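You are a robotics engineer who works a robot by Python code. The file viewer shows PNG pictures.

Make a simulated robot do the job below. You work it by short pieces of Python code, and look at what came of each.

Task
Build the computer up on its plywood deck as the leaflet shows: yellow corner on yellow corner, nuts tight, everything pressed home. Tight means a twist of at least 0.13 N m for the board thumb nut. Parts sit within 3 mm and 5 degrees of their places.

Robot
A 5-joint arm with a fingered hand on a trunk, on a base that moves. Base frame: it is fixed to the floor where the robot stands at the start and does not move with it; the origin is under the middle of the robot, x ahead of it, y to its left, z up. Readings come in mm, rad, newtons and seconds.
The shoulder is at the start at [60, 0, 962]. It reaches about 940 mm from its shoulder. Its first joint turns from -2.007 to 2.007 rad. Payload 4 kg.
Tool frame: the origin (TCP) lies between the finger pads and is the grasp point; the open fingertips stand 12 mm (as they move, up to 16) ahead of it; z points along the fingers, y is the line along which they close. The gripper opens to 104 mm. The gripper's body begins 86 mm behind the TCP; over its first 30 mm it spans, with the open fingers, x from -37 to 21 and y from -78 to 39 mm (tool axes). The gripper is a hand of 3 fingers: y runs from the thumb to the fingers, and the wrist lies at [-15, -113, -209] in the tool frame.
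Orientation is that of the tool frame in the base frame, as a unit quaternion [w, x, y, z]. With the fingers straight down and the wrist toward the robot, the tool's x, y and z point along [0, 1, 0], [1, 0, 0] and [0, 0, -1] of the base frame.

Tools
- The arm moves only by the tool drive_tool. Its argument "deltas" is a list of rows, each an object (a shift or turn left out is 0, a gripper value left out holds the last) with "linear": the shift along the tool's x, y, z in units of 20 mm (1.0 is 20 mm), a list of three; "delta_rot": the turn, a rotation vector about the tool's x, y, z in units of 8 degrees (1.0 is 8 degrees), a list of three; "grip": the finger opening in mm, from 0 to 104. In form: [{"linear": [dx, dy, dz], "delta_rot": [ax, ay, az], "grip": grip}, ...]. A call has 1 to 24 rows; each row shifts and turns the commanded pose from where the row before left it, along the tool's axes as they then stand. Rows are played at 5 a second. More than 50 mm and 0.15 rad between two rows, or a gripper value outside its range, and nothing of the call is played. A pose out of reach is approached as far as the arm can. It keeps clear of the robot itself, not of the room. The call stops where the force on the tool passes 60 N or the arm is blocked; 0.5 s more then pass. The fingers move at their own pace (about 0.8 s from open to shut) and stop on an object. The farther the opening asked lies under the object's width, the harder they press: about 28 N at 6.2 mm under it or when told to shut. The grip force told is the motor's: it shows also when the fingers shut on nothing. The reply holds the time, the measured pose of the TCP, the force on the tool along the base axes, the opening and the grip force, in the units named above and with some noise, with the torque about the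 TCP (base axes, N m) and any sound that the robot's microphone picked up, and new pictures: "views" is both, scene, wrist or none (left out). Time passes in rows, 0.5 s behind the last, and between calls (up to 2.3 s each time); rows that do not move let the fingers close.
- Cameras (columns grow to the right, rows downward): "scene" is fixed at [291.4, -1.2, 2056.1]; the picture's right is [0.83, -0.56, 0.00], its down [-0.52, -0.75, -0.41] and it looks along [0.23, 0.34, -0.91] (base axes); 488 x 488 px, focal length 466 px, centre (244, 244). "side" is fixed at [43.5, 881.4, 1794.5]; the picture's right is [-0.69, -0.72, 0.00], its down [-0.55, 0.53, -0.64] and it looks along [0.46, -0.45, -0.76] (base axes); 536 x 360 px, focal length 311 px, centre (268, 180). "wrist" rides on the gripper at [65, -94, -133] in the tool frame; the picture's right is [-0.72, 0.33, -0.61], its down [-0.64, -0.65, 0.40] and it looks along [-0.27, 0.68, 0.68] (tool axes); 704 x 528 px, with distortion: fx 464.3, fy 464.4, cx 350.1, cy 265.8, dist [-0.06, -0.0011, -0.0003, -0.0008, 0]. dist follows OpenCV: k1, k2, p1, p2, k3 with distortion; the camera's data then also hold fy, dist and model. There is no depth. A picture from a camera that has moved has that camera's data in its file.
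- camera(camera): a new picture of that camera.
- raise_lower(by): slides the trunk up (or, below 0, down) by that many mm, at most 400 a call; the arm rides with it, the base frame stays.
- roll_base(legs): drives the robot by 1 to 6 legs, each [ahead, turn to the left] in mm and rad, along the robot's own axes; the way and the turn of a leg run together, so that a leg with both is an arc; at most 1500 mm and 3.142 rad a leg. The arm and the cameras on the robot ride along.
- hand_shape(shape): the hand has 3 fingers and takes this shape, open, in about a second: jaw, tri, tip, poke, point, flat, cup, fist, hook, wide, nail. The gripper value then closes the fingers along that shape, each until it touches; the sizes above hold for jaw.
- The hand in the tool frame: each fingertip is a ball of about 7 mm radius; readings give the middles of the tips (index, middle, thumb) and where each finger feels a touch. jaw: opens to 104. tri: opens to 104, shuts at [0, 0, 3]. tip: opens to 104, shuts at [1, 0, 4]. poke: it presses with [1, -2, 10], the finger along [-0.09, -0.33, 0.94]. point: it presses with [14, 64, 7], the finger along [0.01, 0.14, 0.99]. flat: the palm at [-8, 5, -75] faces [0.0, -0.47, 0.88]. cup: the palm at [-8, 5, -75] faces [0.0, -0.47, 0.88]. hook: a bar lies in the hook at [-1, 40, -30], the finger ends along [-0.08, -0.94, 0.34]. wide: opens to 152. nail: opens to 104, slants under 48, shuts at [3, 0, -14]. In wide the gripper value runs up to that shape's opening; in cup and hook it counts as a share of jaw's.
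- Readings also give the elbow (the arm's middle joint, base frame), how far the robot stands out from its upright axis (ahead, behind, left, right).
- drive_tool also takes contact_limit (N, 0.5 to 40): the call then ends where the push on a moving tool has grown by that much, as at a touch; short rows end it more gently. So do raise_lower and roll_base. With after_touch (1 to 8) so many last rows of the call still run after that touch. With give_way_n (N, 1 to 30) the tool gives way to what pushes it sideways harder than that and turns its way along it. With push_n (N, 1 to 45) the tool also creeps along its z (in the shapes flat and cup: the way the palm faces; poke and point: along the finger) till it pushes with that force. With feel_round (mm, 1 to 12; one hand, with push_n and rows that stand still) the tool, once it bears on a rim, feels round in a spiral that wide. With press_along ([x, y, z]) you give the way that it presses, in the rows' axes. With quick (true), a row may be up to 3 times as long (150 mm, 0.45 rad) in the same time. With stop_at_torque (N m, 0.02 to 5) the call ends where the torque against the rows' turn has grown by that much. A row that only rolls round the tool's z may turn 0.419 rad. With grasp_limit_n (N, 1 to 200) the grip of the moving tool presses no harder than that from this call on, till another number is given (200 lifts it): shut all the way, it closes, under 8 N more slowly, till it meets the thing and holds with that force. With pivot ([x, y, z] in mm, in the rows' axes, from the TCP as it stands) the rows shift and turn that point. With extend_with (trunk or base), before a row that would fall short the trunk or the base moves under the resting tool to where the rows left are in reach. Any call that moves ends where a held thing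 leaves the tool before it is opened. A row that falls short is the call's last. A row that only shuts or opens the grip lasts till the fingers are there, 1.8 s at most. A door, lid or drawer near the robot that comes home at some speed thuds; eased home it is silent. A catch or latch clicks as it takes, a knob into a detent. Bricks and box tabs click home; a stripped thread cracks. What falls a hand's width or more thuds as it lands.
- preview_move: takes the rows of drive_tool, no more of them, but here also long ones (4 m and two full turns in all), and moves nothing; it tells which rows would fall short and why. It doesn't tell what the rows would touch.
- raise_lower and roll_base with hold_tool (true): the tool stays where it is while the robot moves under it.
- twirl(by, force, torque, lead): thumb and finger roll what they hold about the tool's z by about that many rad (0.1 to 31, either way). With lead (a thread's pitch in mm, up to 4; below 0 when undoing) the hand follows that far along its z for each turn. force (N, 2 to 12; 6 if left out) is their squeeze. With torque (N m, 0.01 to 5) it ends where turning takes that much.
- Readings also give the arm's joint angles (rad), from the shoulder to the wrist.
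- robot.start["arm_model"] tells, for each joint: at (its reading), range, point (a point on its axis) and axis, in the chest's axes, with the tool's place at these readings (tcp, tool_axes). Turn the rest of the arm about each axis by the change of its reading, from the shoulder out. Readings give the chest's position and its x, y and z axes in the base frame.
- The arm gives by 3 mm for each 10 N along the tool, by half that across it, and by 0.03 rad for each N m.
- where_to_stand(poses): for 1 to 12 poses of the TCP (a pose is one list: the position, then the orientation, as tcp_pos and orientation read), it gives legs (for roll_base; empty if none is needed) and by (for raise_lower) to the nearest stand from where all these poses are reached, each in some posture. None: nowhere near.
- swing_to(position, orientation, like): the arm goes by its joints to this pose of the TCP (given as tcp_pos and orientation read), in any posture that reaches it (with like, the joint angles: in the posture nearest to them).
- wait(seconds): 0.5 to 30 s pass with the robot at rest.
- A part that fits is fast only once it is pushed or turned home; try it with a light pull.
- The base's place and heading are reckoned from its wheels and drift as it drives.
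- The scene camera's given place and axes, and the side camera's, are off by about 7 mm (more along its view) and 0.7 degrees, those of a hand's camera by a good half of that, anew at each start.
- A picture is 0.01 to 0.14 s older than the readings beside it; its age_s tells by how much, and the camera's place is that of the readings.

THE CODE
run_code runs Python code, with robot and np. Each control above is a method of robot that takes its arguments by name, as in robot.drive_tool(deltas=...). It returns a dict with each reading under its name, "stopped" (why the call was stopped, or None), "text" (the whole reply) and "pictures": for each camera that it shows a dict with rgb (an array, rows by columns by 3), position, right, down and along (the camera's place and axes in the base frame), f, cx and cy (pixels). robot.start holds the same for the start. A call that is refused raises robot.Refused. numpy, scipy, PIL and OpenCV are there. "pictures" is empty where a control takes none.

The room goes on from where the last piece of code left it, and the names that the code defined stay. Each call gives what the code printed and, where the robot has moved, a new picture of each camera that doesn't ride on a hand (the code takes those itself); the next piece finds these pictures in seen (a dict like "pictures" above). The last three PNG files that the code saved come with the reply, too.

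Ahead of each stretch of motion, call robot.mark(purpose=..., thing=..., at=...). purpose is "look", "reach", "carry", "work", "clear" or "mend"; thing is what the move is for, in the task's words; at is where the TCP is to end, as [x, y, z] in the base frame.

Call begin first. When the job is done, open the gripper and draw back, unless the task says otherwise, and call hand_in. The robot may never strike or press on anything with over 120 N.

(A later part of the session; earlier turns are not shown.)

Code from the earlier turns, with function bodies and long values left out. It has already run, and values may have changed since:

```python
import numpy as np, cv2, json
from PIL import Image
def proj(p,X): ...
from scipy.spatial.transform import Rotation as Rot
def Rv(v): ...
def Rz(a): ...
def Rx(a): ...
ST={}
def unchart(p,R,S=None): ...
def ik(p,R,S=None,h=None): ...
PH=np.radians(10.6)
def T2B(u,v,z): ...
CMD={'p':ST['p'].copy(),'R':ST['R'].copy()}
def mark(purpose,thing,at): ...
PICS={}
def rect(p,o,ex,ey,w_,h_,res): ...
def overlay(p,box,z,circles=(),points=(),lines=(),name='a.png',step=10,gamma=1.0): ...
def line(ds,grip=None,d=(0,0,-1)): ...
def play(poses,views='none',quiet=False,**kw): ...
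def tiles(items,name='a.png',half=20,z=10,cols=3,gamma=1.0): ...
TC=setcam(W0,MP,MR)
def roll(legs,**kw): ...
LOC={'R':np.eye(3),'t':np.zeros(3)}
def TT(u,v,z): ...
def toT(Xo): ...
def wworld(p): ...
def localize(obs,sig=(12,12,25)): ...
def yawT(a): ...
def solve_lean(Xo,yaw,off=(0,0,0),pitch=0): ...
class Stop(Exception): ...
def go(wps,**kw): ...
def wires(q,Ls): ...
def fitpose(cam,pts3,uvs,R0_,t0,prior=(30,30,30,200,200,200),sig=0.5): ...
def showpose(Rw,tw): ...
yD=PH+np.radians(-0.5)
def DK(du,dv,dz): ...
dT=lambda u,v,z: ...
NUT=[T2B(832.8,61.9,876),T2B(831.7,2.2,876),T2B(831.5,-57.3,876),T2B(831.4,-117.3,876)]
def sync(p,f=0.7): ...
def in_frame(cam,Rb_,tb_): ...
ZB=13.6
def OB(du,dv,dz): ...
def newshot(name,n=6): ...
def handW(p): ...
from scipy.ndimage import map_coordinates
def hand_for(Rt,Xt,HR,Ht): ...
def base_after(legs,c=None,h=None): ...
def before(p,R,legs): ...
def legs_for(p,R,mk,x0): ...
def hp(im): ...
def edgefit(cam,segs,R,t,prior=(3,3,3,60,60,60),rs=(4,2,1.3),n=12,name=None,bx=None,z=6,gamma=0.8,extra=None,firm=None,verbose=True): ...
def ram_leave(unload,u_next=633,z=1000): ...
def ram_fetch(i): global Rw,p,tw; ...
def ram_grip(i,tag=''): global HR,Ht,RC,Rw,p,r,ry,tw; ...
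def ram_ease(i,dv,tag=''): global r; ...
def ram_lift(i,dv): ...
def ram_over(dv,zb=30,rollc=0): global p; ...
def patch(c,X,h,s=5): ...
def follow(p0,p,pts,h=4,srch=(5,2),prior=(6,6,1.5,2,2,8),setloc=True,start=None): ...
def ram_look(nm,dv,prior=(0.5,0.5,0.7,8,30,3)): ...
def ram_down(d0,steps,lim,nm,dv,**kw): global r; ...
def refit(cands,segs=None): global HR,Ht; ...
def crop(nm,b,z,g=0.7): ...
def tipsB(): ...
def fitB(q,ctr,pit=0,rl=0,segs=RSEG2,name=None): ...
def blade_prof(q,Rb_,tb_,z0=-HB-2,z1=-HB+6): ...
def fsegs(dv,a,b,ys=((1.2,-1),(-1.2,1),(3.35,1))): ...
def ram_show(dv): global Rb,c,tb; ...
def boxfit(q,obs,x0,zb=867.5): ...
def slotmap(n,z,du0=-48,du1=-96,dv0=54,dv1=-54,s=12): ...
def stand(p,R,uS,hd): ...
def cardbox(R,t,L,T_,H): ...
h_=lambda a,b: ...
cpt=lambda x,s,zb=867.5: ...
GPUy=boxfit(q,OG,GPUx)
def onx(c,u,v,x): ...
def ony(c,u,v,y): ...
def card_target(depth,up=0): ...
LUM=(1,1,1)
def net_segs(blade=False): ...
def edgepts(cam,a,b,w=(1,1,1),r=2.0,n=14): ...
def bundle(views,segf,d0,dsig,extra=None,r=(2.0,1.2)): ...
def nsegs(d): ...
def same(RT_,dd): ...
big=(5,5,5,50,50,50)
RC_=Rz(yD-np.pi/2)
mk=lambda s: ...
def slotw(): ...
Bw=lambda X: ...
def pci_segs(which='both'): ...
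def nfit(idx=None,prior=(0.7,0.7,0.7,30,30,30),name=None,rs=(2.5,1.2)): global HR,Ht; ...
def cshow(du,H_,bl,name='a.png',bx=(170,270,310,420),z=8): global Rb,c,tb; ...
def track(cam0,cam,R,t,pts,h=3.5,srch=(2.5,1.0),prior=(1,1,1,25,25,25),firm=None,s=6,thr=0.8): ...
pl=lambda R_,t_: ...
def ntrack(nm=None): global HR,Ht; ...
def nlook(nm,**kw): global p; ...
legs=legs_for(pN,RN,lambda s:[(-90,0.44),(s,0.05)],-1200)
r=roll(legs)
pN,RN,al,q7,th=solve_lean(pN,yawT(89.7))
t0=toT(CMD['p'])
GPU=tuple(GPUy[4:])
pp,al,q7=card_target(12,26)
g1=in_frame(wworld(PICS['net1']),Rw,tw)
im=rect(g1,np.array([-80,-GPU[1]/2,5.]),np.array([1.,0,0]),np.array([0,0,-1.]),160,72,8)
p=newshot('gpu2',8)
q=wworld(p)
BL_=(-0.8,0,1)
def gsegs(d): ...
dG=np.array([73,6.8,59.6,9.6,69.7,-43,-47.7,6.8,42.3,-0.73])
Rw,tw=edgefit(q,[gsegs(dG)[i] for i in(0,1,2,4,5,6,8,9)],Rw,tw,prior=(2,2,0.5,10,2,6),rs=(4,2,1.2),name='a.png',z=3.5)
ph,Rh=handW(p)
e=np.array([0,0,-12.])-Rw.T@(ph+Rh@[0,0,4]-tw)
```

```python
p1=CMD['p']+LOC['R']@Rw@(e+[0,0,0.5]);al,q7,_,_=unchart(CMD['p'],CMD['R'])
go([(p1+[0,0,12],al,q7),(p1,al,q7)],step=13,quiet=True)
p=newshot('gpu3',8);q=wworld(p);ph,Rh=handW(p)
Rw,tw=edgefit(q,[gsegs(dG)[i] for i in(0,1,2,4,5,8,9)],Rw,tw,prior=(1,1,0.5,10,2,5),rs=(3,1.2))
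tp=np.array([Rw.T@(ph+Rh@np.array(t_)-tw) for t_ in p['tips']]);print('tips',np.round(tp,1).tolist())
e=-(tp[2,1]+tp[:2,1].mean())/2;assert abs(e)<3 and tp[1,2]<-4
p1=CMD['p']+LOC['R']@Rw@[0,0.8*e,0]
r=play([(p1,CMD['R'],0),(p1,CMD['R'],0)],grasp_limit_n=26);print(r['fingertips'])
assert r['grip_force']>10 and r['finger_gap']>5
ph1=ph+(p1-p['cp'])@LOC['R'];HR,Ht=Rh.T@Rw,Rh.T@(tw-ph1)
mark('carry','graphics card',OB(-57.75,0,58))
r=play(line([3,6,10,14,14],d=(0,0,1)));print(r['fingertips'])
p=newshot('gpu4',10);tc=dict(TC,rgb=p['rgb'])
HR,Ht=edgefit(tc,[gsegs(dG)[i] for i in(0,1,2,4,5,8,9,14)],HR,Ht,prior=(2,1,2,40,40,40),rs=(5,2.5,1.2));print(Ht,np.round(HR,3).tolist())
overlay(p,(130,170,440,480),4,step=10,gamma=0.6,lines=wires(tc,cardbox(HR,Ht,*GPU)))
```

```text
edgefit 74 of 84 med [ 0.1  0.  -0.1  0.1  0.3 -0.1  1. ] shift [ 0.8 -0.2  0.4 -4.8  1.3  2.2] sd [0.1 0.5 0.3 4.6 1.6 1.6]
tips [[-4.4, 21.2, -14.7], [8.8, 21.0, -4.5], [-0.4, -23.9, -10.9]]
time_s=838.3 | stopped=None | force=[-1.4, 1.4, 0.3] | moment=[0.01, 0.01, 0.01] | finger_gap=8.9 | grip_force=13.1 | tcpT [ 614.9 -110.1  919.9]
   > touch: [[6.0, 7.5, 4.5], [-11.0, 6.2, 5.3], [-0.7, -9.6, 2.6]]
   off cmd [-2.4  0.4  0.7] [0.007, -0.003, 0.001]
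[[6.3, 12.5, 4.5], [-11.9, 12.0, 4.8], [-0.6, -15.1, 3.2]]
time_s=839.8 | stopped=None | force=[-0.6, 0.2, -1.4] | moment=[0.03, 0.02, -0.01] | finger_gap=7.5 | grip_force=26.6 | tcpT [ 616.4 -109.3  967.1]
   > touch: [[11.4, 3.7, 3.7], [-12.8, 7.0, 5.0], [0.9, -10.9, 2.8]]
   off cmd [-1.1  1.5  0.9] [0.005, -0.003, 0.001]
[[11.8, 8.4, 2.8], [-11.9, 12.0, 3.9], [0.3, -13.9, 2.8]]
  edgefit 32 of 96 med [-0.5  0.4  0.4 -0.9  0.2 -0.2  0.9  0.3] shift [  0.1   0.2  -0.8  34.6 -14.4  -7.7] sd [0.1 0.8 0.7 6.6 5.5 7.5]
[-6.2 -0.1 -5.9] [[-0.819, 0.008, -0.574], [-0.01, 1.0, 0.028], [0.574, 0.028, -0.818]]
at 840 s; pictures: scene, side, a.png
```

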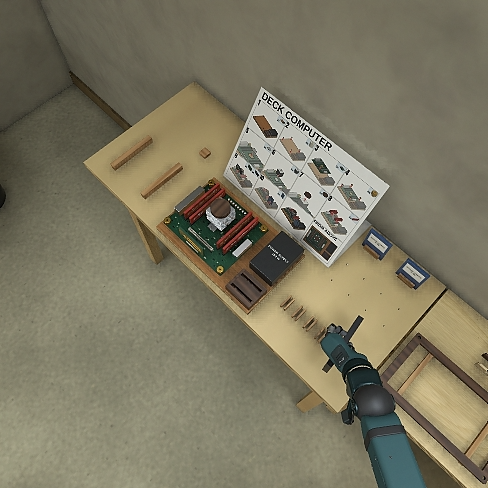

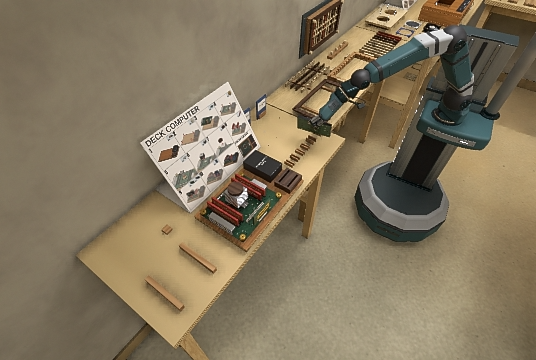

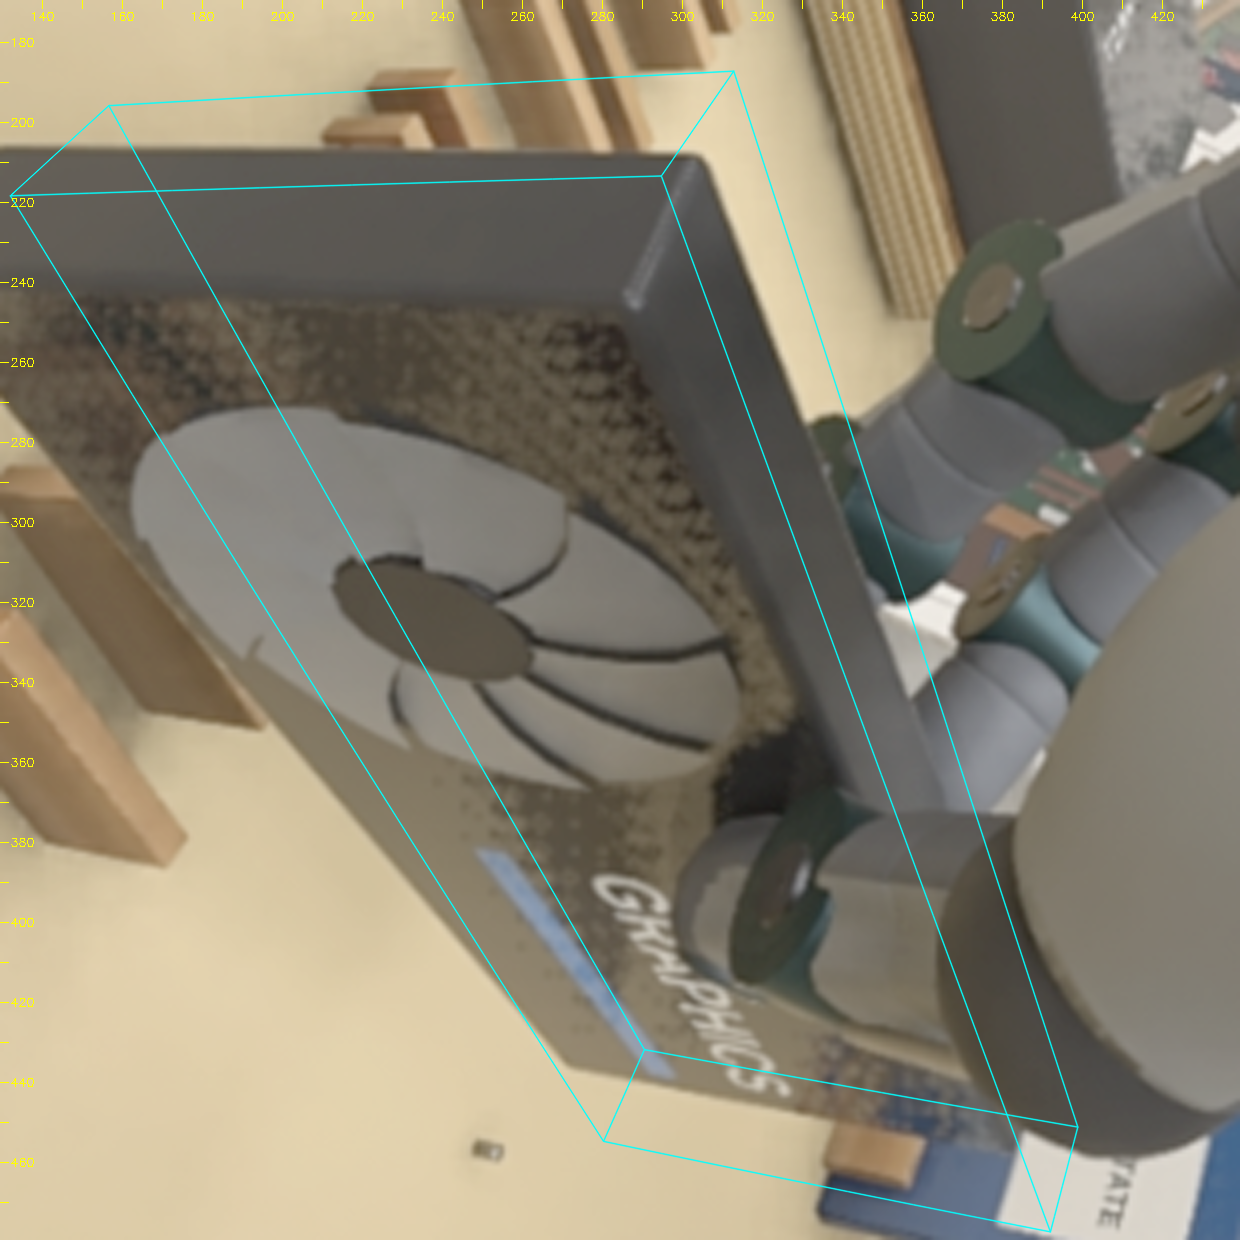

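```python
a_,b_,h_G=dG[:3]
HR,Ht,res=fitpose(tc,[(-a_,-b_,0),(-a_,b_,0),(a_,-b_,-h_G),(9.6,-b_,-45.3),(69.7,-b_,-45.3),(-35,-b_,-32)],[(287.5,247),(304,208),(271.5,436.5),(251,382),(295.5,438.5),(238,325)],HR,Ht);print(res)
HR,Ht=edgefit(tc,[gsegs(dG)[i] for i in(0,1,2,3,4,5,6,8,9,14)],HR,Ht,prior=(2,2,2,40,40,40),rs=(5,2.5,1.2));print(Ht,np.round(HR,3).tolist())
ph,Rh=handW(p);showpose(Rh@HR,ph+Rh@Ht)
print('tips in card',np.round([HR.T@(np.array(t_)-Ht) for t_ in p['tips']],1).tolist())
overlay(p,(60,170,440,480),3.5,step=10,gamma=0.6,lines=wires(tc,cardbox(HR,Ht,*GPU)))
```

```text
[ 0.3 -0.2  0.   0.7  0.8 -0.  -0.3  0.9  0.  -0.1 -2.4 -1. ]
  edgefit 105 of 120 med [ 0.  -0.  -0.2 -0.   0.  -0.  -0.5  0.4  1.3 -0.1] shift [ 0.1 -0.9 -0.7 -9.4  3.  20.9] sd [0.  0.2 0.2 2.  1.4 1.7]
[-4.2 -3.  -6.2] [[-0.768, 0.138, -0.626], [0.134, 0.99, 0.055], [0.627, -0.042, -0.778]]
  centre [630.3 -70.7 974.1] rot about u,v,z deg [-2.62, 3.21, 7.4]
tips in card [[-5.1, 13.2, -16.4], [14.3, 13.4, -2.2], [0.8, -10.5, -10.4]]
at 840 s; pictures: a.png
```

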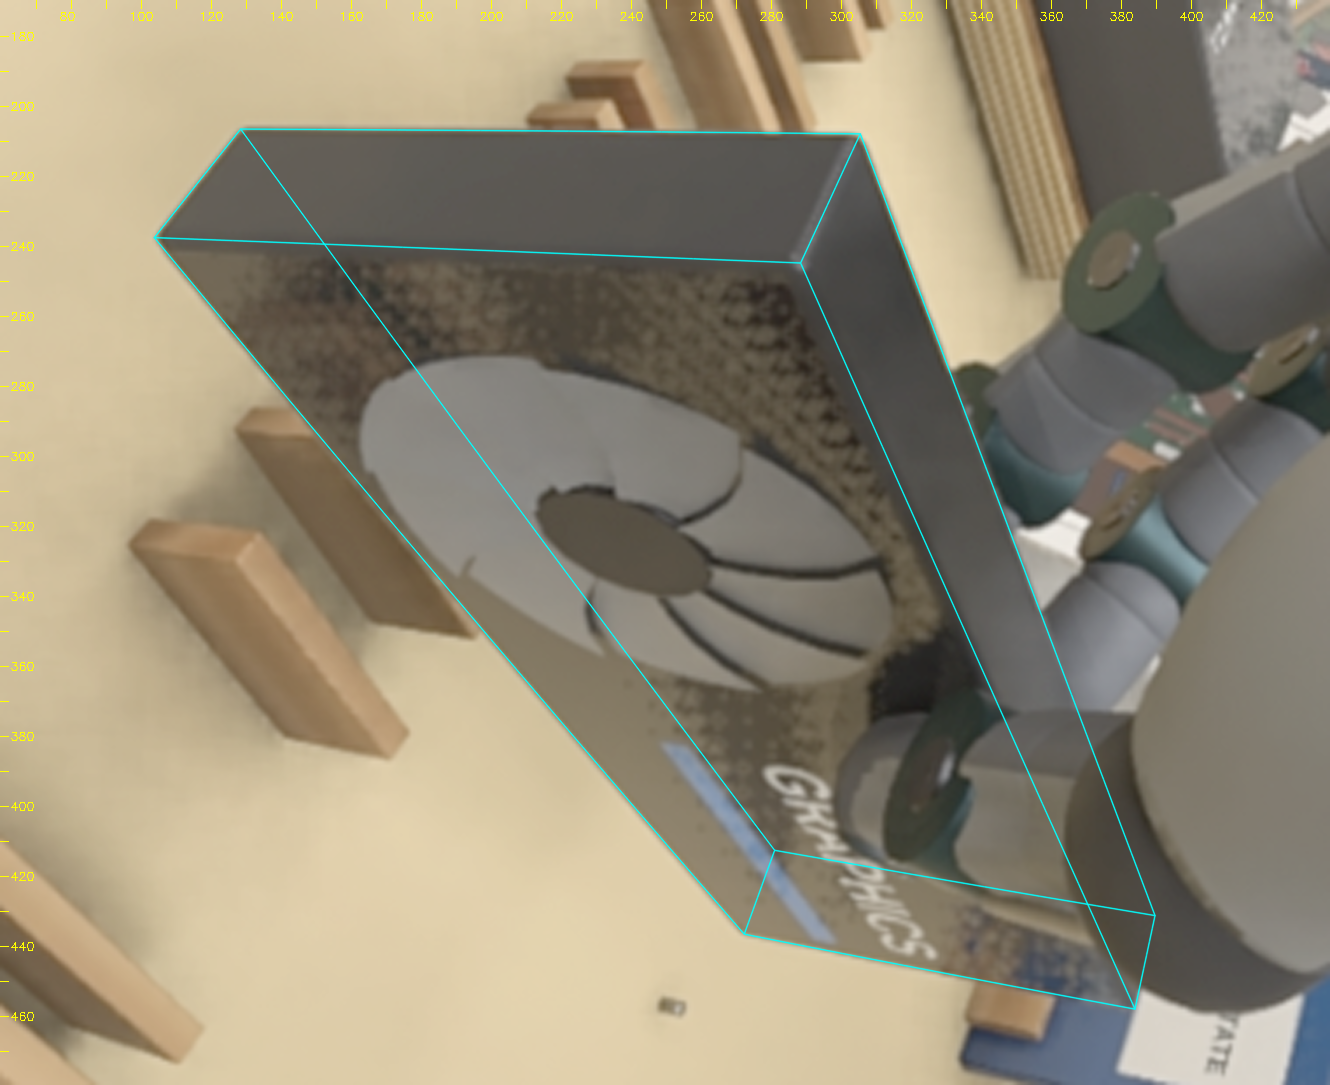

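```python
def gfit(idx=(0,1,2,3,4,5,6,8,9,14),prior=(2,2,2,40,40,40),rs=(6,3,1.2),name=None):
    global HR,Ht
    tc=dict(TC,rgb=p['rgb']);HR,Ht=edgefit(tc,[gsegs(dG)[i] for i in idx],HR,Ht,prior=prior,rs=rs,name=name,z=3.5)
    print('  in hand',np.round(Ht,2),np.round(np.degrees([np.arctan2(HR[2,0],-HR[0,0]),HR[1,0],HR[1,2]]),2),'tips in card',np.round([HR.T@(np.array(t_)-Ht) for t_ in p['tips']],1).tolist())
r=play(line([2,3,3],d=(0,0,1)),grasp_limit_n=16);print(r['fingertips'])
p=newshot('gpu5',8);gfit(name='a.png')
```

```text
time_s=840.9 | stopped=None | force=[0.3, 0.1, -1.3] | moment=[0.0, 0.0, -0.02] | finger_gap=9.6 | grip_force=15.8 | tcpT [ 615.9 -109.9  976.3]
   > touch: [[7.7, 7.0, 3.6], [-10.7, 4.8, 2.5], [1.9, -9.3, 2.1]]
   off cmd [-1.5  0.8  2.1] [0.005, -0.003, 0.001]
[[6.5, 12.1, 4.5], [-11.3, 10.3, 3.0], [1.8, -13.3, 2.2]]
  edgefit 38 of 120 med [ 0.1  0.2 -0.6 -0.2  0.1 -0.1 -0.6 -1.3 -0.2  0.2] shift [ -0.    1.6   1.8  16.1 -11.3 -11.3] sd [0.1 0.4 0.4 4.3 2.7 3. ]
  in hand [-4.2 -1.4 -4.5] [38.7  7.6  4.3] tips in card [[-0.9, 14.8, -12.6], [11.7, 10.4, -0.6], [-2.1, -11.0, -9.8]]
at 841 s; pictures: scene, side, a.png
```

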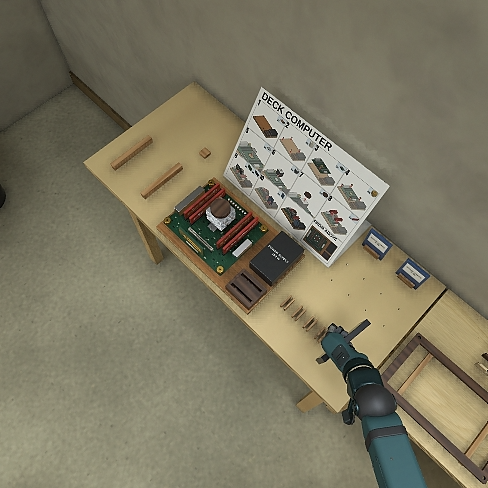

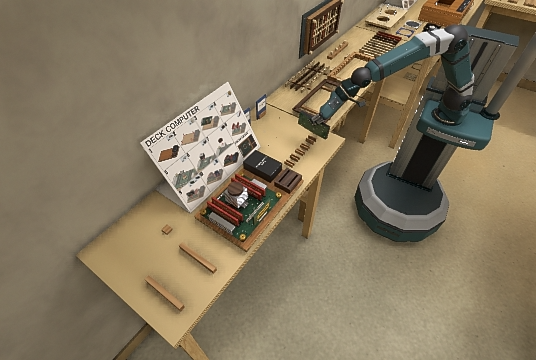

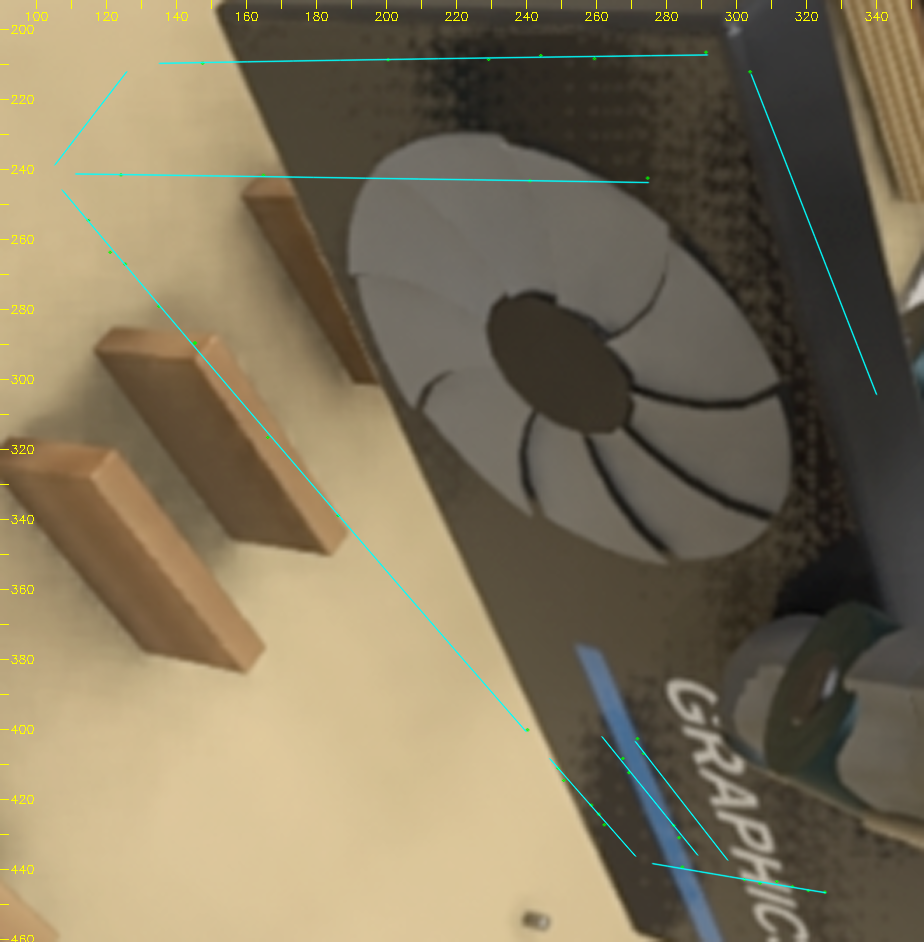

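```python
tc=dict(TC,rgb=p['rgb'])
HR,Ht,res=fitpose(tc,[(-a_,-b_,0),(-a_,-b_,-h_G),(a_,-b_,-h_G),(9.6,-b_,-45.3),(-35,-b_,-32)],[(299,201),(151.5,194),(270.5,457.5),(257.5,376.5),(250,295)],HR,Ht);print(res)
gfit();ph,Rh=handW(p);showpose(Rh@HR,ph+Rh@Ht)
overlay(p,(120,140,450,528),3.3,step=10,gamma=0.6,lines=wires(tc,cardbox(HR,Ht,*GPU)))
```

```text
[ 0.3 -0.2  0.3  0.   0.7 -0.2 -1.   0.  -0.9  0.6]
  edgefit 106 of 120 med [ 0.6 -0.  -0.2 -0.1  0.  -0.  -0.6  0.1  1.2 -0.1] shift [  0.7   1.3  -0.2  24.6 -10.7  -6.5] sd [0.1 0.3 0.2 3.1 1.4 2. ]
  in hand [-4.2 -2.2 -6.1] [35.4 -7.  -4.1] tips in card [[-4.3, 12.7, -15.8], [9.4, 13.4, -4.3], [1.2, -11.8, -9.4]]
  centre [630.3 -70.2 982.7] rot about u,v,z deg [4.49, -0.61, -7.42]
at 841 s; pictures: a.png
```

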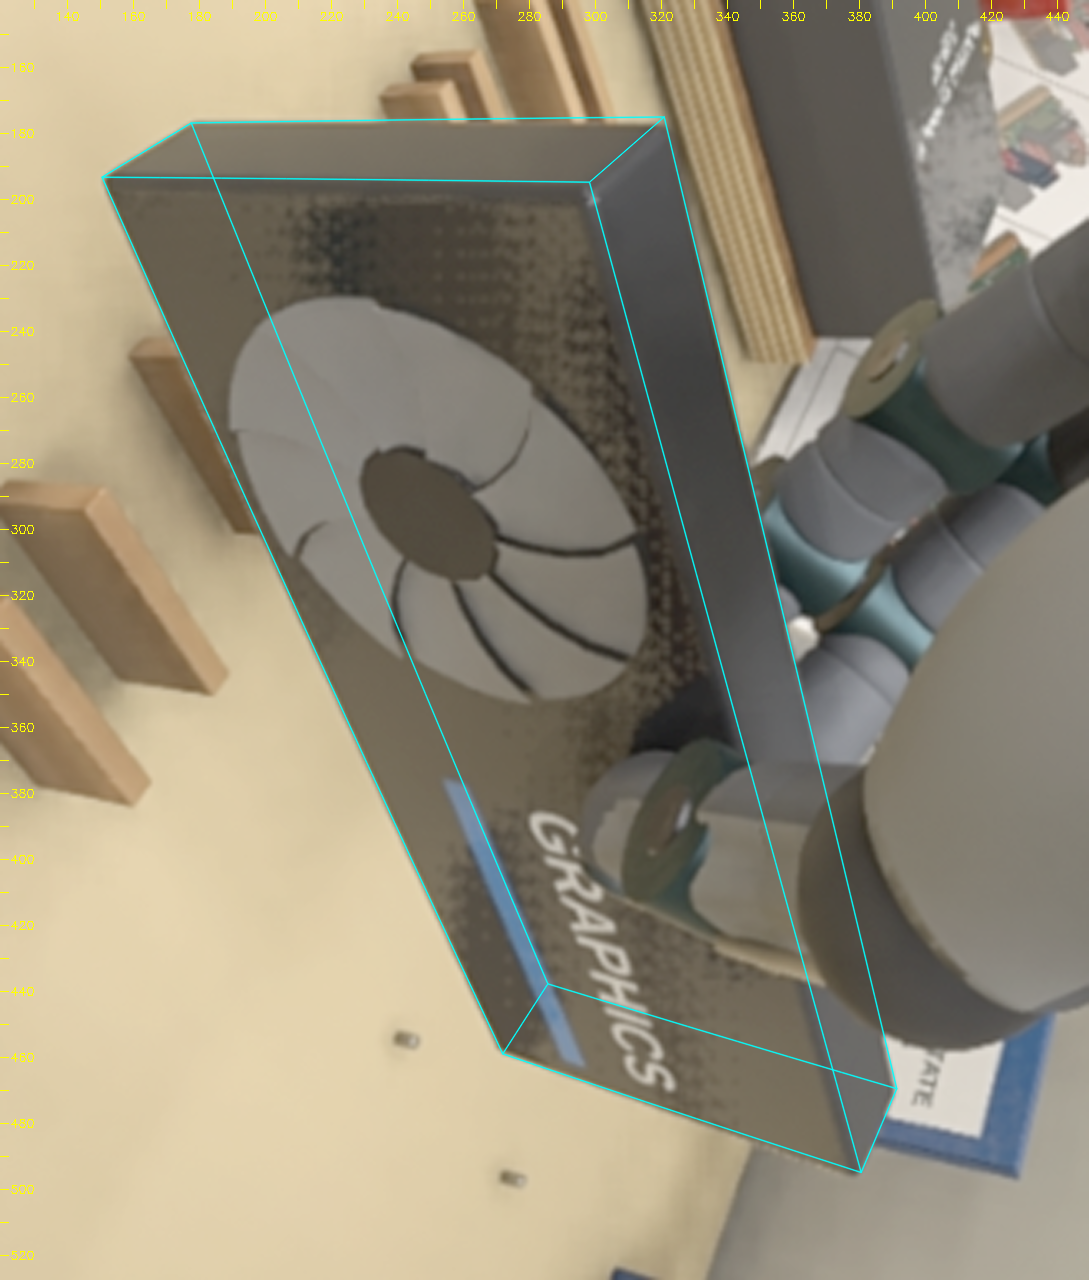

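```python
r=play(line([3,6,6],d=(0,0,1)),grasp_limit_n=21);print(r['fingertips'])
p=newshot('gpu6',8);tc=dict(TC,rgb=p['rgb'])
def gcoarse():
    "search the twist about the tool's z, then fit"
    global HR,Ht
    g=cv2.GaussianBlur(p['rgb'].astype(np.float32).sum(2),(0,0),2);gm=np.hypot(cv2.Sobel(g,cv2.CV_32F,1,0),cv2.Sobel(g,cv2.CV_32F,0,1));S=[gsegs(dG)[i] for i in(0,1,2,3,4,5,8,14)]
    X=np.vstack([np.linspace(s[0],s[1],14) for s in S]);best=(-1,);pv=np.array([0,-2,3.])
    for az in np.radians(np.arange(-16,16.1,0.5)):
        for ay in np.radians(np.arange(-4,4.1,1)):
            for ax in np.radians([-2,0,2]):
                M=Rv([ax,ay,az]);R_,t_=M@HR,pv+M@(Ht-pv);sc=np.sqrt(map_coordinates(gm,proj(TC,X@R_.T+t_).T[::-1],order=1)).mean()
                if sc>best[0]: best=(sc,R_,t_)
    HR,Ht=best[1:]
gcoarse();gfit();ph,Rh=handW(p);showpose(Rh@HR,ph+Rh@Ht)
overlay(p,(100,140,450,528),3.3,step=10,gamma=0.6,lines=wires(tc,cardbox(HR,Ht,*GPU)))
```

```text
time_s=841.8 | stopped=None | force=[0.1, 0.2, -1.3] | moment=[-0.01, 0.03, -0.01] | finger_gap=9.4 | grip_force=21.0 | tcpT [ 615.  -109.   991.1]
   > touch: [[7.0, 6.3, 3.1], [-10.5, 3.6, 5.1], [2.6, -9.4, 2.7]]
   off cmd [-2.5  1.5  1.9] [0.005, -0.003, 0.001]
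[[7.0, 11.0, 3.6], [-11.1, 9.5, 4.8], [1.8, -13.3, 2.2]]
  edgefit 93 of 120 med [ 0.6 -0.1 -0.1 -0.  -0.   0.  -0.7  0.1  1.2  0. ] shift [  0.1   0.3   0.1  17.5 -12.6   7.7] sd [0.  0.3 0.2 3.2 1.4 2.4]
  in hand [-4.6 -1.6 -5.8] [37.4 -5.5 -1.8] tips in card [[-4.7, 11.8, -14.9], [10.4, 12.1, -4.9], [0.9, -12.0, -9.9]]
  centre [630.5 -69.8 997.4] rot about u,v,z deg [2.1, 1.56, -5.99]
at 842 s; pictures: scene, side, a.png
```

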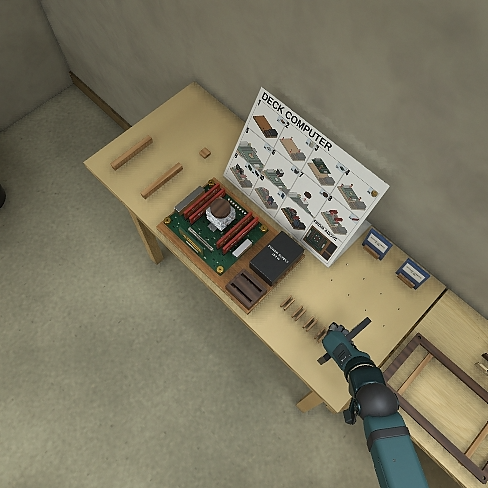

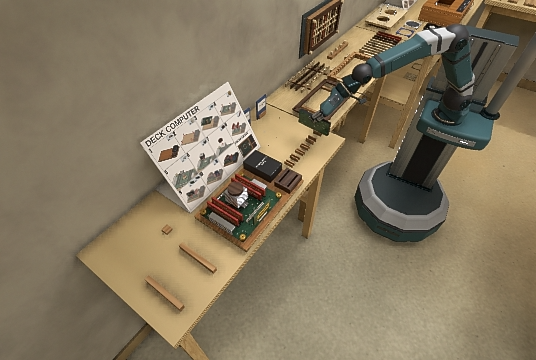

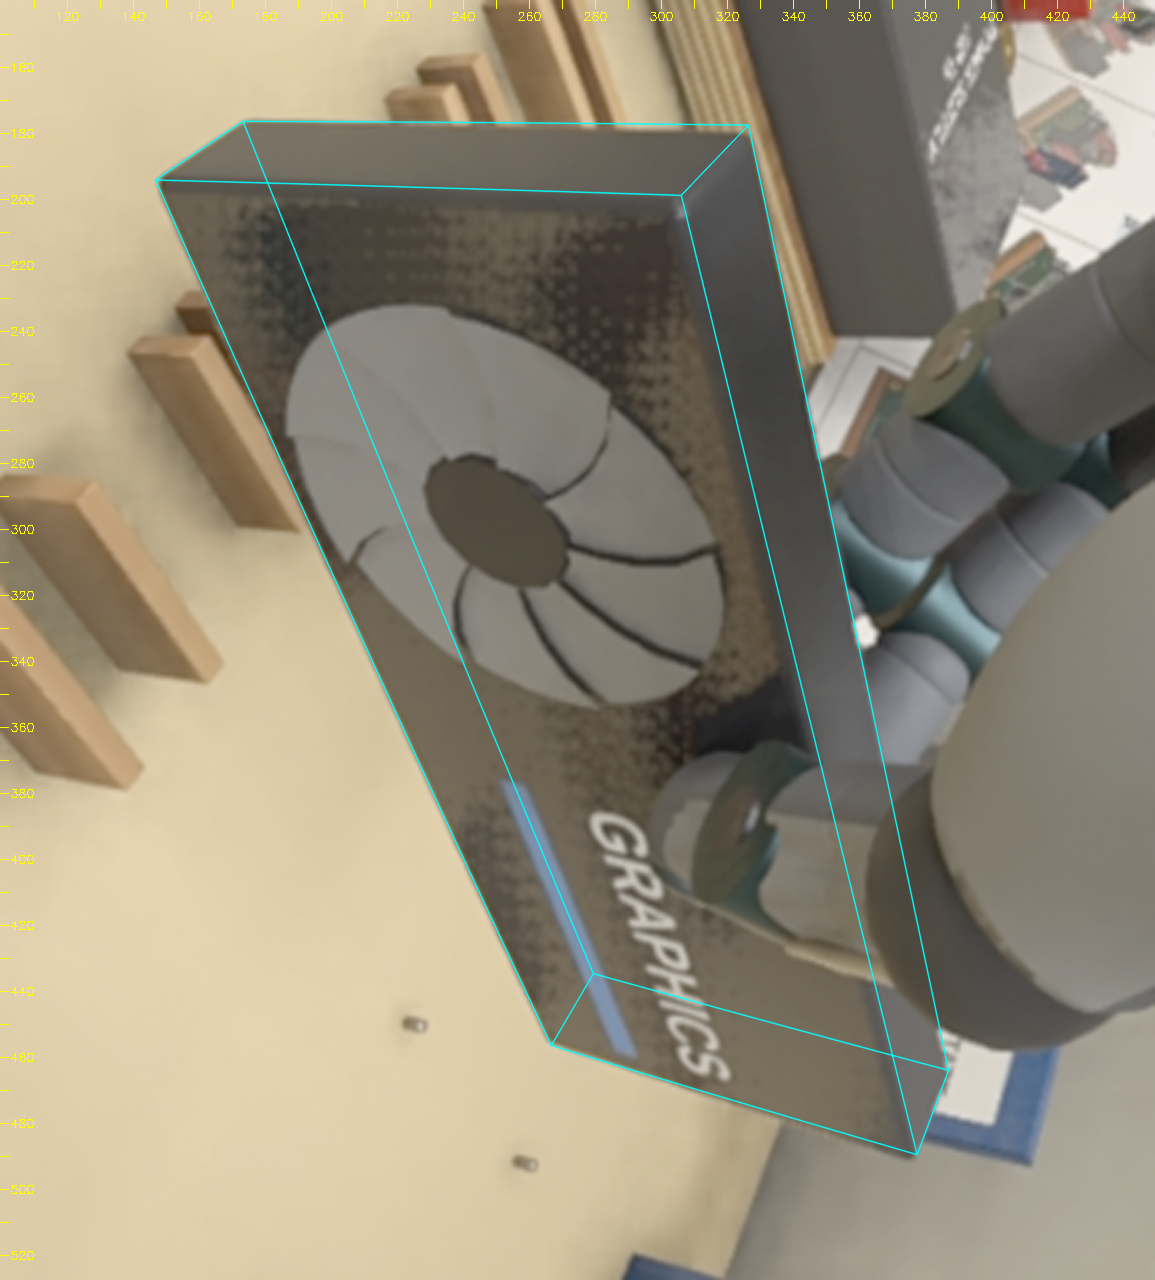

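```python
HR6,Ht6=HR.copy(),Ht.copy()
P5=(Rv([0,0,0])@HR,Ht)
poses={}
for nm,pts in[('gpu4',([(-a_,-b_,0),(-a_,b_,0),(a_,-b_,-h_G),(9.6,-b_,-45.3),(69.7,-b_,-45.3),(-a_,-b_,-h_G)],[(288,245),(305,208),(271.5,436.5),(251,382),(295.5,438.5),(104,237.5)])),('gpu5',([(-a_,-b_,0),(-a_,-b_,-h_G),(a_,-b_,-h_G),(9.6,-b_,-45.3),(-a_,b_,0)],[(298,196),(151.5,194),(270.5,457.5),(257.5,376.5),(320,175.5)]))]:
    t_c=dict(TC,rgb=PICS[nm]['rgb']);R_,t_,_=fitpose(t_c,*pts,HR6,Ht6);poses[nm]=(t_c,)+edgefit(t_c,[gsegs(dG)[i] for i in(0,1,2,3,4,5,8,9,14)],R_,t_,prior=(2,2,2,40,40,40),rs=(4,2,1.2),verbose=False)
poses['gpu6']=(dict(TC,rgb=PICS['gpu6']['rgb']),HR6,Ht6)
for nm,idx in[('net1',(0,1,2,3,4,5,8,9,12,13)),('gpu1',(0,5,12,13,2,3,8,9)),('gpu2',(0,1,2,4,5,8,9)),('gpu3',(0,1,2,4,5,8,9))]:
    qq=wworld(PICS[nm]);poses[nm]=(qq,)+edgefit(qq,[gsegs(dG)[i] for i in idx],Rw,tw,prior=(2,2,1,10,5,8),rs=(4,2,1.2),verbose=False)
IDX=dict(net1=(0,1,2,3,4,5,8,9,10,12,13),gpu1=(0,5,12,13,2,3,8,9,10),gpu2=(0,1,2,4,5,8,9,10,11),gpu3=(0,1,2,3,4,5,8,9,10,11),gpu4=(0,1,2,3,4,5,8,9,10,11,14),gpu5=(0,1,2,3,4,5,8,9,10,11,14),gpu6=(0,1,2,3,4,5,8,9,10,11,14))
names=list(IDX)
def sameG(RT_,dd):
    o=[]
    for k in(2,3): o+=list((RT_[k][1]-RT_[1][1])/0.5)+list(Rot.from_matrix(RT_[k][0]@RT_[1][0].T).as_rotvec()/0.004)
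    o+=[(RT_[0][1][2]-RT_[1][1][2])/0.7]
    for k in(4,5,6):
        tp=np.array([RT_[k][0].T@(np.array(t_)-RT_[k][1]) for t_ in PICS[names[k]]['tips']]);o.append(((tp[2,1]+tp[:2,1].mean())/2-0.3)/0.8)
    return np.array(o)
dG2,RsG,tsG=bundle([poses[n]+(IDX[n],big) for n in names],gsegs,dG,[2,1,2,2,2,2,2,1,1,1],extra=sameG,r=(2.2,1.3))
for n,R_,t_ in zip(names,RsG,tsG):
    if n in('gpu4','gpu5','gpu6'): print(n,np.round(t_,2),np.round(np.degrees([np.arctan2(R_[2,0],-R_[0,0]),R_[1,0],R_[1,2]]),2),np.round([R_.T@(np.array(x)-t_) for x in PICS[n]['tips']],1).tolist())
    else: showpose(R_,t_)
G0=in_frame(poses['gpu6'][0],RsG[-1],tsG[-1]);G5=in_frame(poses['gpu5'][0],RsG[-2],tsG[-2])
f_=lambda c_:(255*(rect(c_,np.array([-80,-dG2[1],5.]),np.array([1.,0,0]),np.array([0,0,-1.]),160,72,8)/255.)**0.6).astype(np.uint8)
Image.fromarray(np.vstack([f_(G0),f_(G5)])).save('a.png')
tl=[]
for n in['net6','gpu0','net11']:
    qq=wworld(PICS[n]);tl.append((PICS[n],proj(qq,tw+[0,0,-60]),[],[]))
tiles(tl,name='b.png',half=45,z=5,cols=3,gamma=0.6)
```

```text
dims [73.88, 6.88, 60.15, 9.2, 70.16, -42.96, -47.05, 6.8, 42.3, -0.73] sd [0.28, 0.04, 0.27, 0.1, 0.27, 0.19, 0.21, 1.0, 1.0, 1.0]
[[0.0, -0.0, -0.0, 0.1, -0.0, 0.2, 0.0, 0.1, 0.1, -0.1, 0.1], [0.0, -0.0, -0.1, -0.0, 0.0, 0.0, -0.3, 0.5, -0.3], [-0.0, 0.0, -0.2, -0.1, -0.1, 0.1, 0.0, -0.1, 0.2], [0.0, -0.0, -0.4, 0.1, -0.1, -0.1, 0.1, -0.1, -0.0, -0.1], [0.0, 0.1, 0.1, 0.1, 0.0, -0.1, 0.0, -0.1, -0.2, 0.0, 0.0], [0.0, 0.1, 0.1, -0.1, -0.0, 0.0, 0.0, -0.1, 0.1, -0.1, -0.0], [0.0, 0.0, 0.1, -0.0, -0.1, -0.1, 0.0, -0.2, 0.1, -0.0, 0.1]]
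  centre [633.2 -67.2 926.4] rot about u,v,z deg [0.96, 0.12, -0.28]
  centre [633.  -67.6 926.9] rot about u,v,z deg [0.41, 0.28, -0.34]
  centre [632.7 -67.3 926.1] rot about u,v,z deg [1.0, 0.02, -0.38]
  centre [633.3 -68.  926.9] rot about u,v,z deg [0.94, 0.16, -0.26]
gpu4 [-5.  -2.2 -4.7] [39.3  7.7  3. ] [[-6.7, 12.5, -15.8], [12.6, 12.8, -1.6], [-0.9, -11.1, -9.8]]
gpu5 [-5.3 -2.3 -4.8] [35.9 -6.5 -5. ] [[-5.7, 12.5, -15.6], [8.0, 13.3, -4.0], [-0.4, -11.9, -8.8]]
gpu6 [-5.6 -1.9 -4.6] [37.9 -5.1 -2.9] [[-6.1, 11.7, -14.8], [9.0, 12.0, -4.6], [-0.7, -12.0, -9.3]]
at 842 s; pictures: a.png, b.png
```

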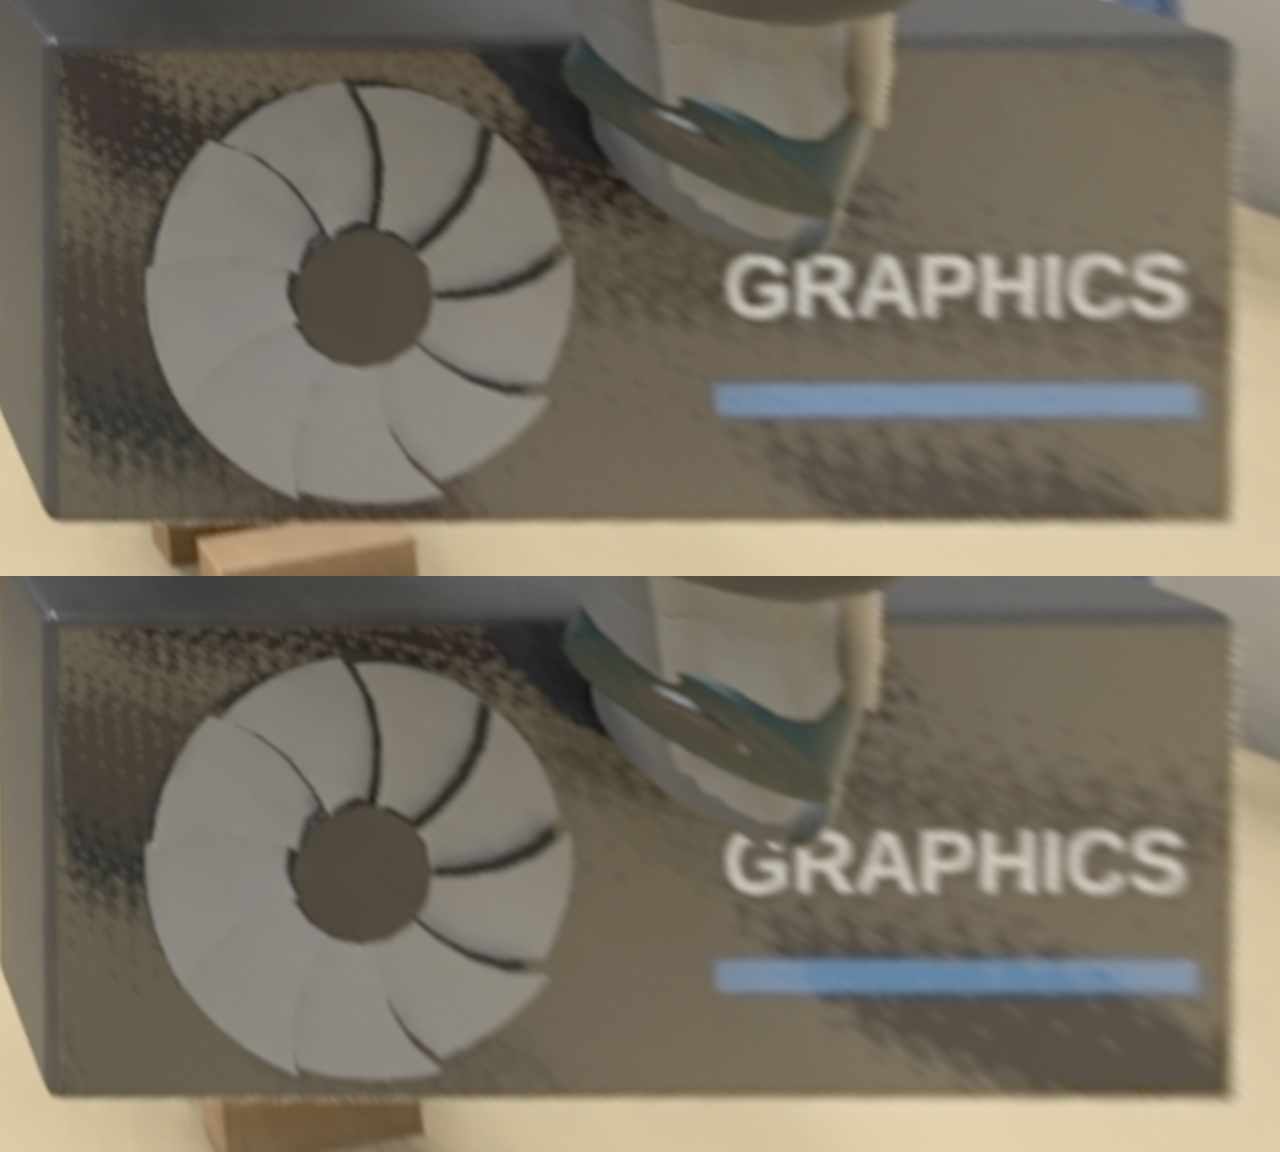

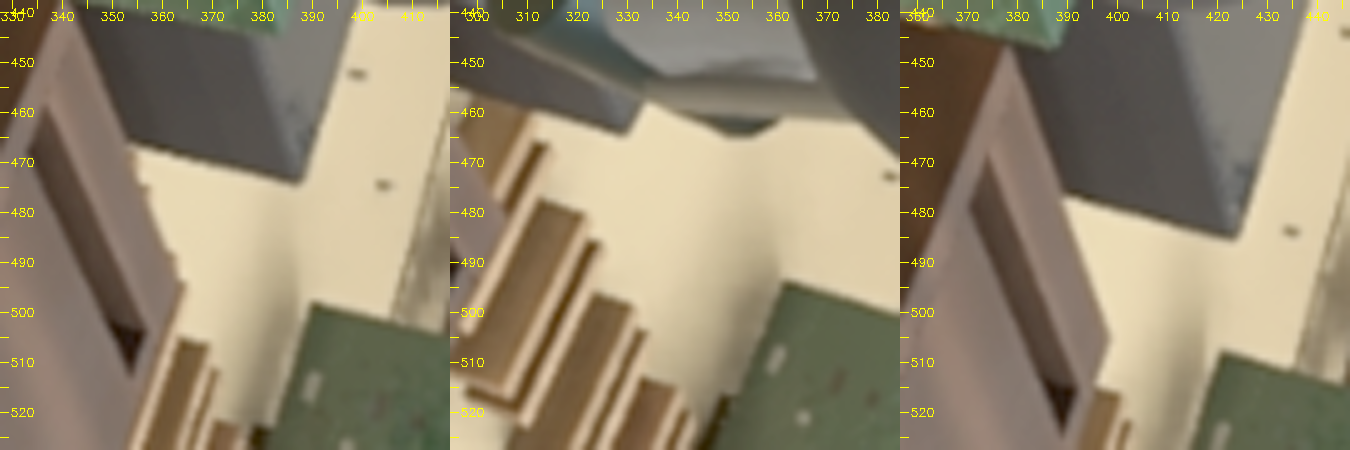

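```python
dG=dG2;HR,Ht=RsG[-1],tsG[-1];HG=dG[2]+6.8;GPU=(2*dG[0],2*dG[1],dG[2]);b=-dG[1]
GP=[(13,b,-31),(22,b,-32.5,3),(31,b,-31),(40,b,-31),(49,b,-31),(58,b,-31),(66,b,-31),(9.2,b,-45),(70,b,-45,3),(-35,b,-23,4),(-43,b,-32,4),(-26,b,-32,4),(-35,b,-40,4),(-52,b,-13,4),(-20,b,-12,4),(-60,b,-29,4),(-11,b,-27,4),(-13,b,-44,4)]
plG=lambda R_,t_:[]
def gtrack(prior=(1,1,1,25,25,25),srch=(3,1.0)):
    global HR,Ht
    HR,Ht=track(G0,dict(TC,rgb=p['rgb']),HR,Ht,GP,prior=prior,srch=srch);print('  in hand',np.round(Ht,2),np.round(np.degrees([np.arctan2(HR[2,0],-HR[0,0]),HR[1,0],HR[1,2]]),2))
pS,RS=hand_for(LOC['R']@RC_,OB(-57.75,0,HG+32),HR,Ht)
mk=lambda s:[(s,-0.035),(90,-0.40)]
legs=legs_for(pS,RS,mk,1250)
c_,h_2,S_=base_after(legs);print('shoulder',toT(S_),'joints low',np.round(ik(pS-[0,0,35],RS,S_,h_2),2),'high',np.round(ik(pS+[0,0,72],RS,S_,h_2),2))
pB,RB=before(pS+[0,0,72],RS,legs);print('before',toT(pB),unchart(pB,RB),unchart(CMD['p'],CMD['R']))
c1,h1,S1=base_after(legs[:1]);print('card at the end of leg 1',toT(c1+Rz(h1-ST['h'])@(pB-ST['c'])))
```

```text
legs [[1244.744, -0.035], [90.0, -0.4]] base [116.4 676.1 961.1] 70.6 joints [ 1.8  0.1  1.9  0.3 -0.9  0. ]
shoulder [136.3 732.7 961.1] joints low [ 1.8  0.2  2.   0.2 -0.9  0. ] high [ 1.8  0.1  1.8  0.5 -0.9  0. ]
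before [ 753.4 -710.4 1058.9] (np.float64(2.2936071755578897), np.float64(-0.9500931284569574), np.float64(-1.3392610788289627e-17), np.float64(-0.06142335532279995)) (np.float64(2.277275929614566), np.float64(-0.8713261703395478), np.float64(-0.0010619419796078747), np.float64(1.0157066380153463))
card at the end of leg 1 [ 652.3  511.1 1058.9]
at 842 s; pictures: none, as the robot has not moved
```

```python
al,q7,_,_=unchart(pB,RB);al0,q0,_,_=unchart(CMD['p'],CMD['R']);t0=toT(CMD['p'])
go([(TT(t0[0]+8,t0[1]-40,1020),al0,q0),(TT(705,-400,1055),al,q7),(pB,al,q7)],step=36,quiet=True)
p=newshot('gpu7',6);gtrack()
print(np.round([HR.T@(np.array(t_)-Ht) for t_ in p['tips']],1).tolist())
```

```text
track 18 of 18 res [0.07, 0.03, 0.04, 0.02, 0.06, 0.19, 0.08, 0.03, 0.11, 0.16, 0.09, 0.04, 0.2, 0.4, 0.12, 0.12, 0.04, 0.06] sd [0.1 0.2 0.2 2.8 1.  1.8]
  in hand [-7.1 -1.5 -4.5] [37.7 -2.7 -0.5]
[[-4.8, 12.4, -14.6], [8.3, 11.3, -5.0], [-1.4, -11.7, -8.9]]
at 846 s; pictures: scene, side
```

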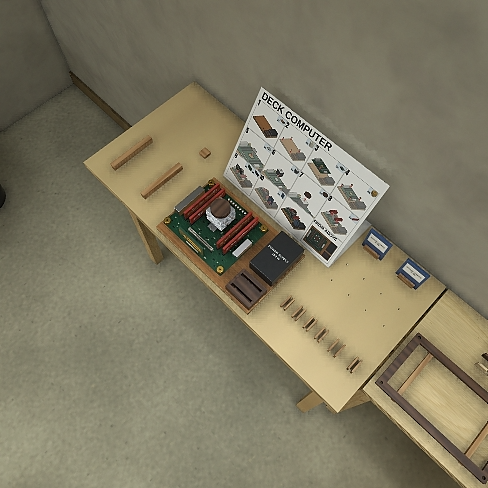

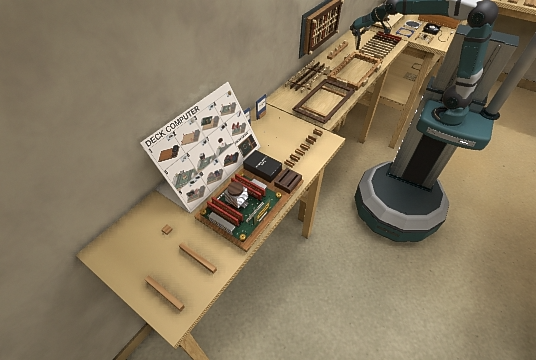

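```python
pS,RS=hand_for(LOC['R']@RC_,OB(-57.75,0,HG+32),HR,Ht)
legs=legs_for(pS,RS,lambda s:[(s,-0.035),(90,-0.43)],1250)
r=roll(legs)
if r['stopped']: raise Stop(r['stopped'])
p=newshot('gpu8',8);gtrack();c=in_frame(wworld(p),Rz(yD),DK(0,0,ZB))
overlay(p,(0,0,704,528),2,step=20,gamma=0.8,lines=wires(c,slotw()),points=[proj(c,X) for X in[(-85,104,14.7),(-85,-104,14.7),(85,104,14.7)]])
```

```text
legs [[1258.954, -0.035], [90.0, -0.43]] base [116.8 690.  961.1] 68.9 joints [ 1.8  0.1  1.9  0.2 -0.9 -0. ]
time_s=854.1 | stopped=None | force=[0.4, -0.1, -1.9] | moment=[-0.02, 0.04, 0.0] | finger_gap=9.6 | grip_force=21.0 | tcpT [ 585.6  347.  1057. ]
   > touch: [[6.2, 6.8, 4.0], [-10.9, 6.0, 4.5], [0.6, -9.5, 1.8]]
   base [139.5 673.9  65.1] shoulder [164.7 728.4 962.7] odo [10.7, 690.4, 1.321] stands [286.0, 286.0, 326.0, 591.0] off cmd [ 0.5  1.5 -3.5] [0.006, -0.003, -0.001]
  track 18 of 18 res [0.13, 0.08, 0.06, 0.04, 0.1, 0.07, 0.15, 0.28, 0.03, 0.29, 0.11, 0.07, 0.25, 0.14, 0.16, 0.07, 0.21, 0.1] sd [0.1 0.2 0.2 2.8 1.  2.1]
  in hand [-7.  -1.5 -4.8] [37.6 -2.1  0.1]
at 854 s; pictures: scene, side, a.png
```

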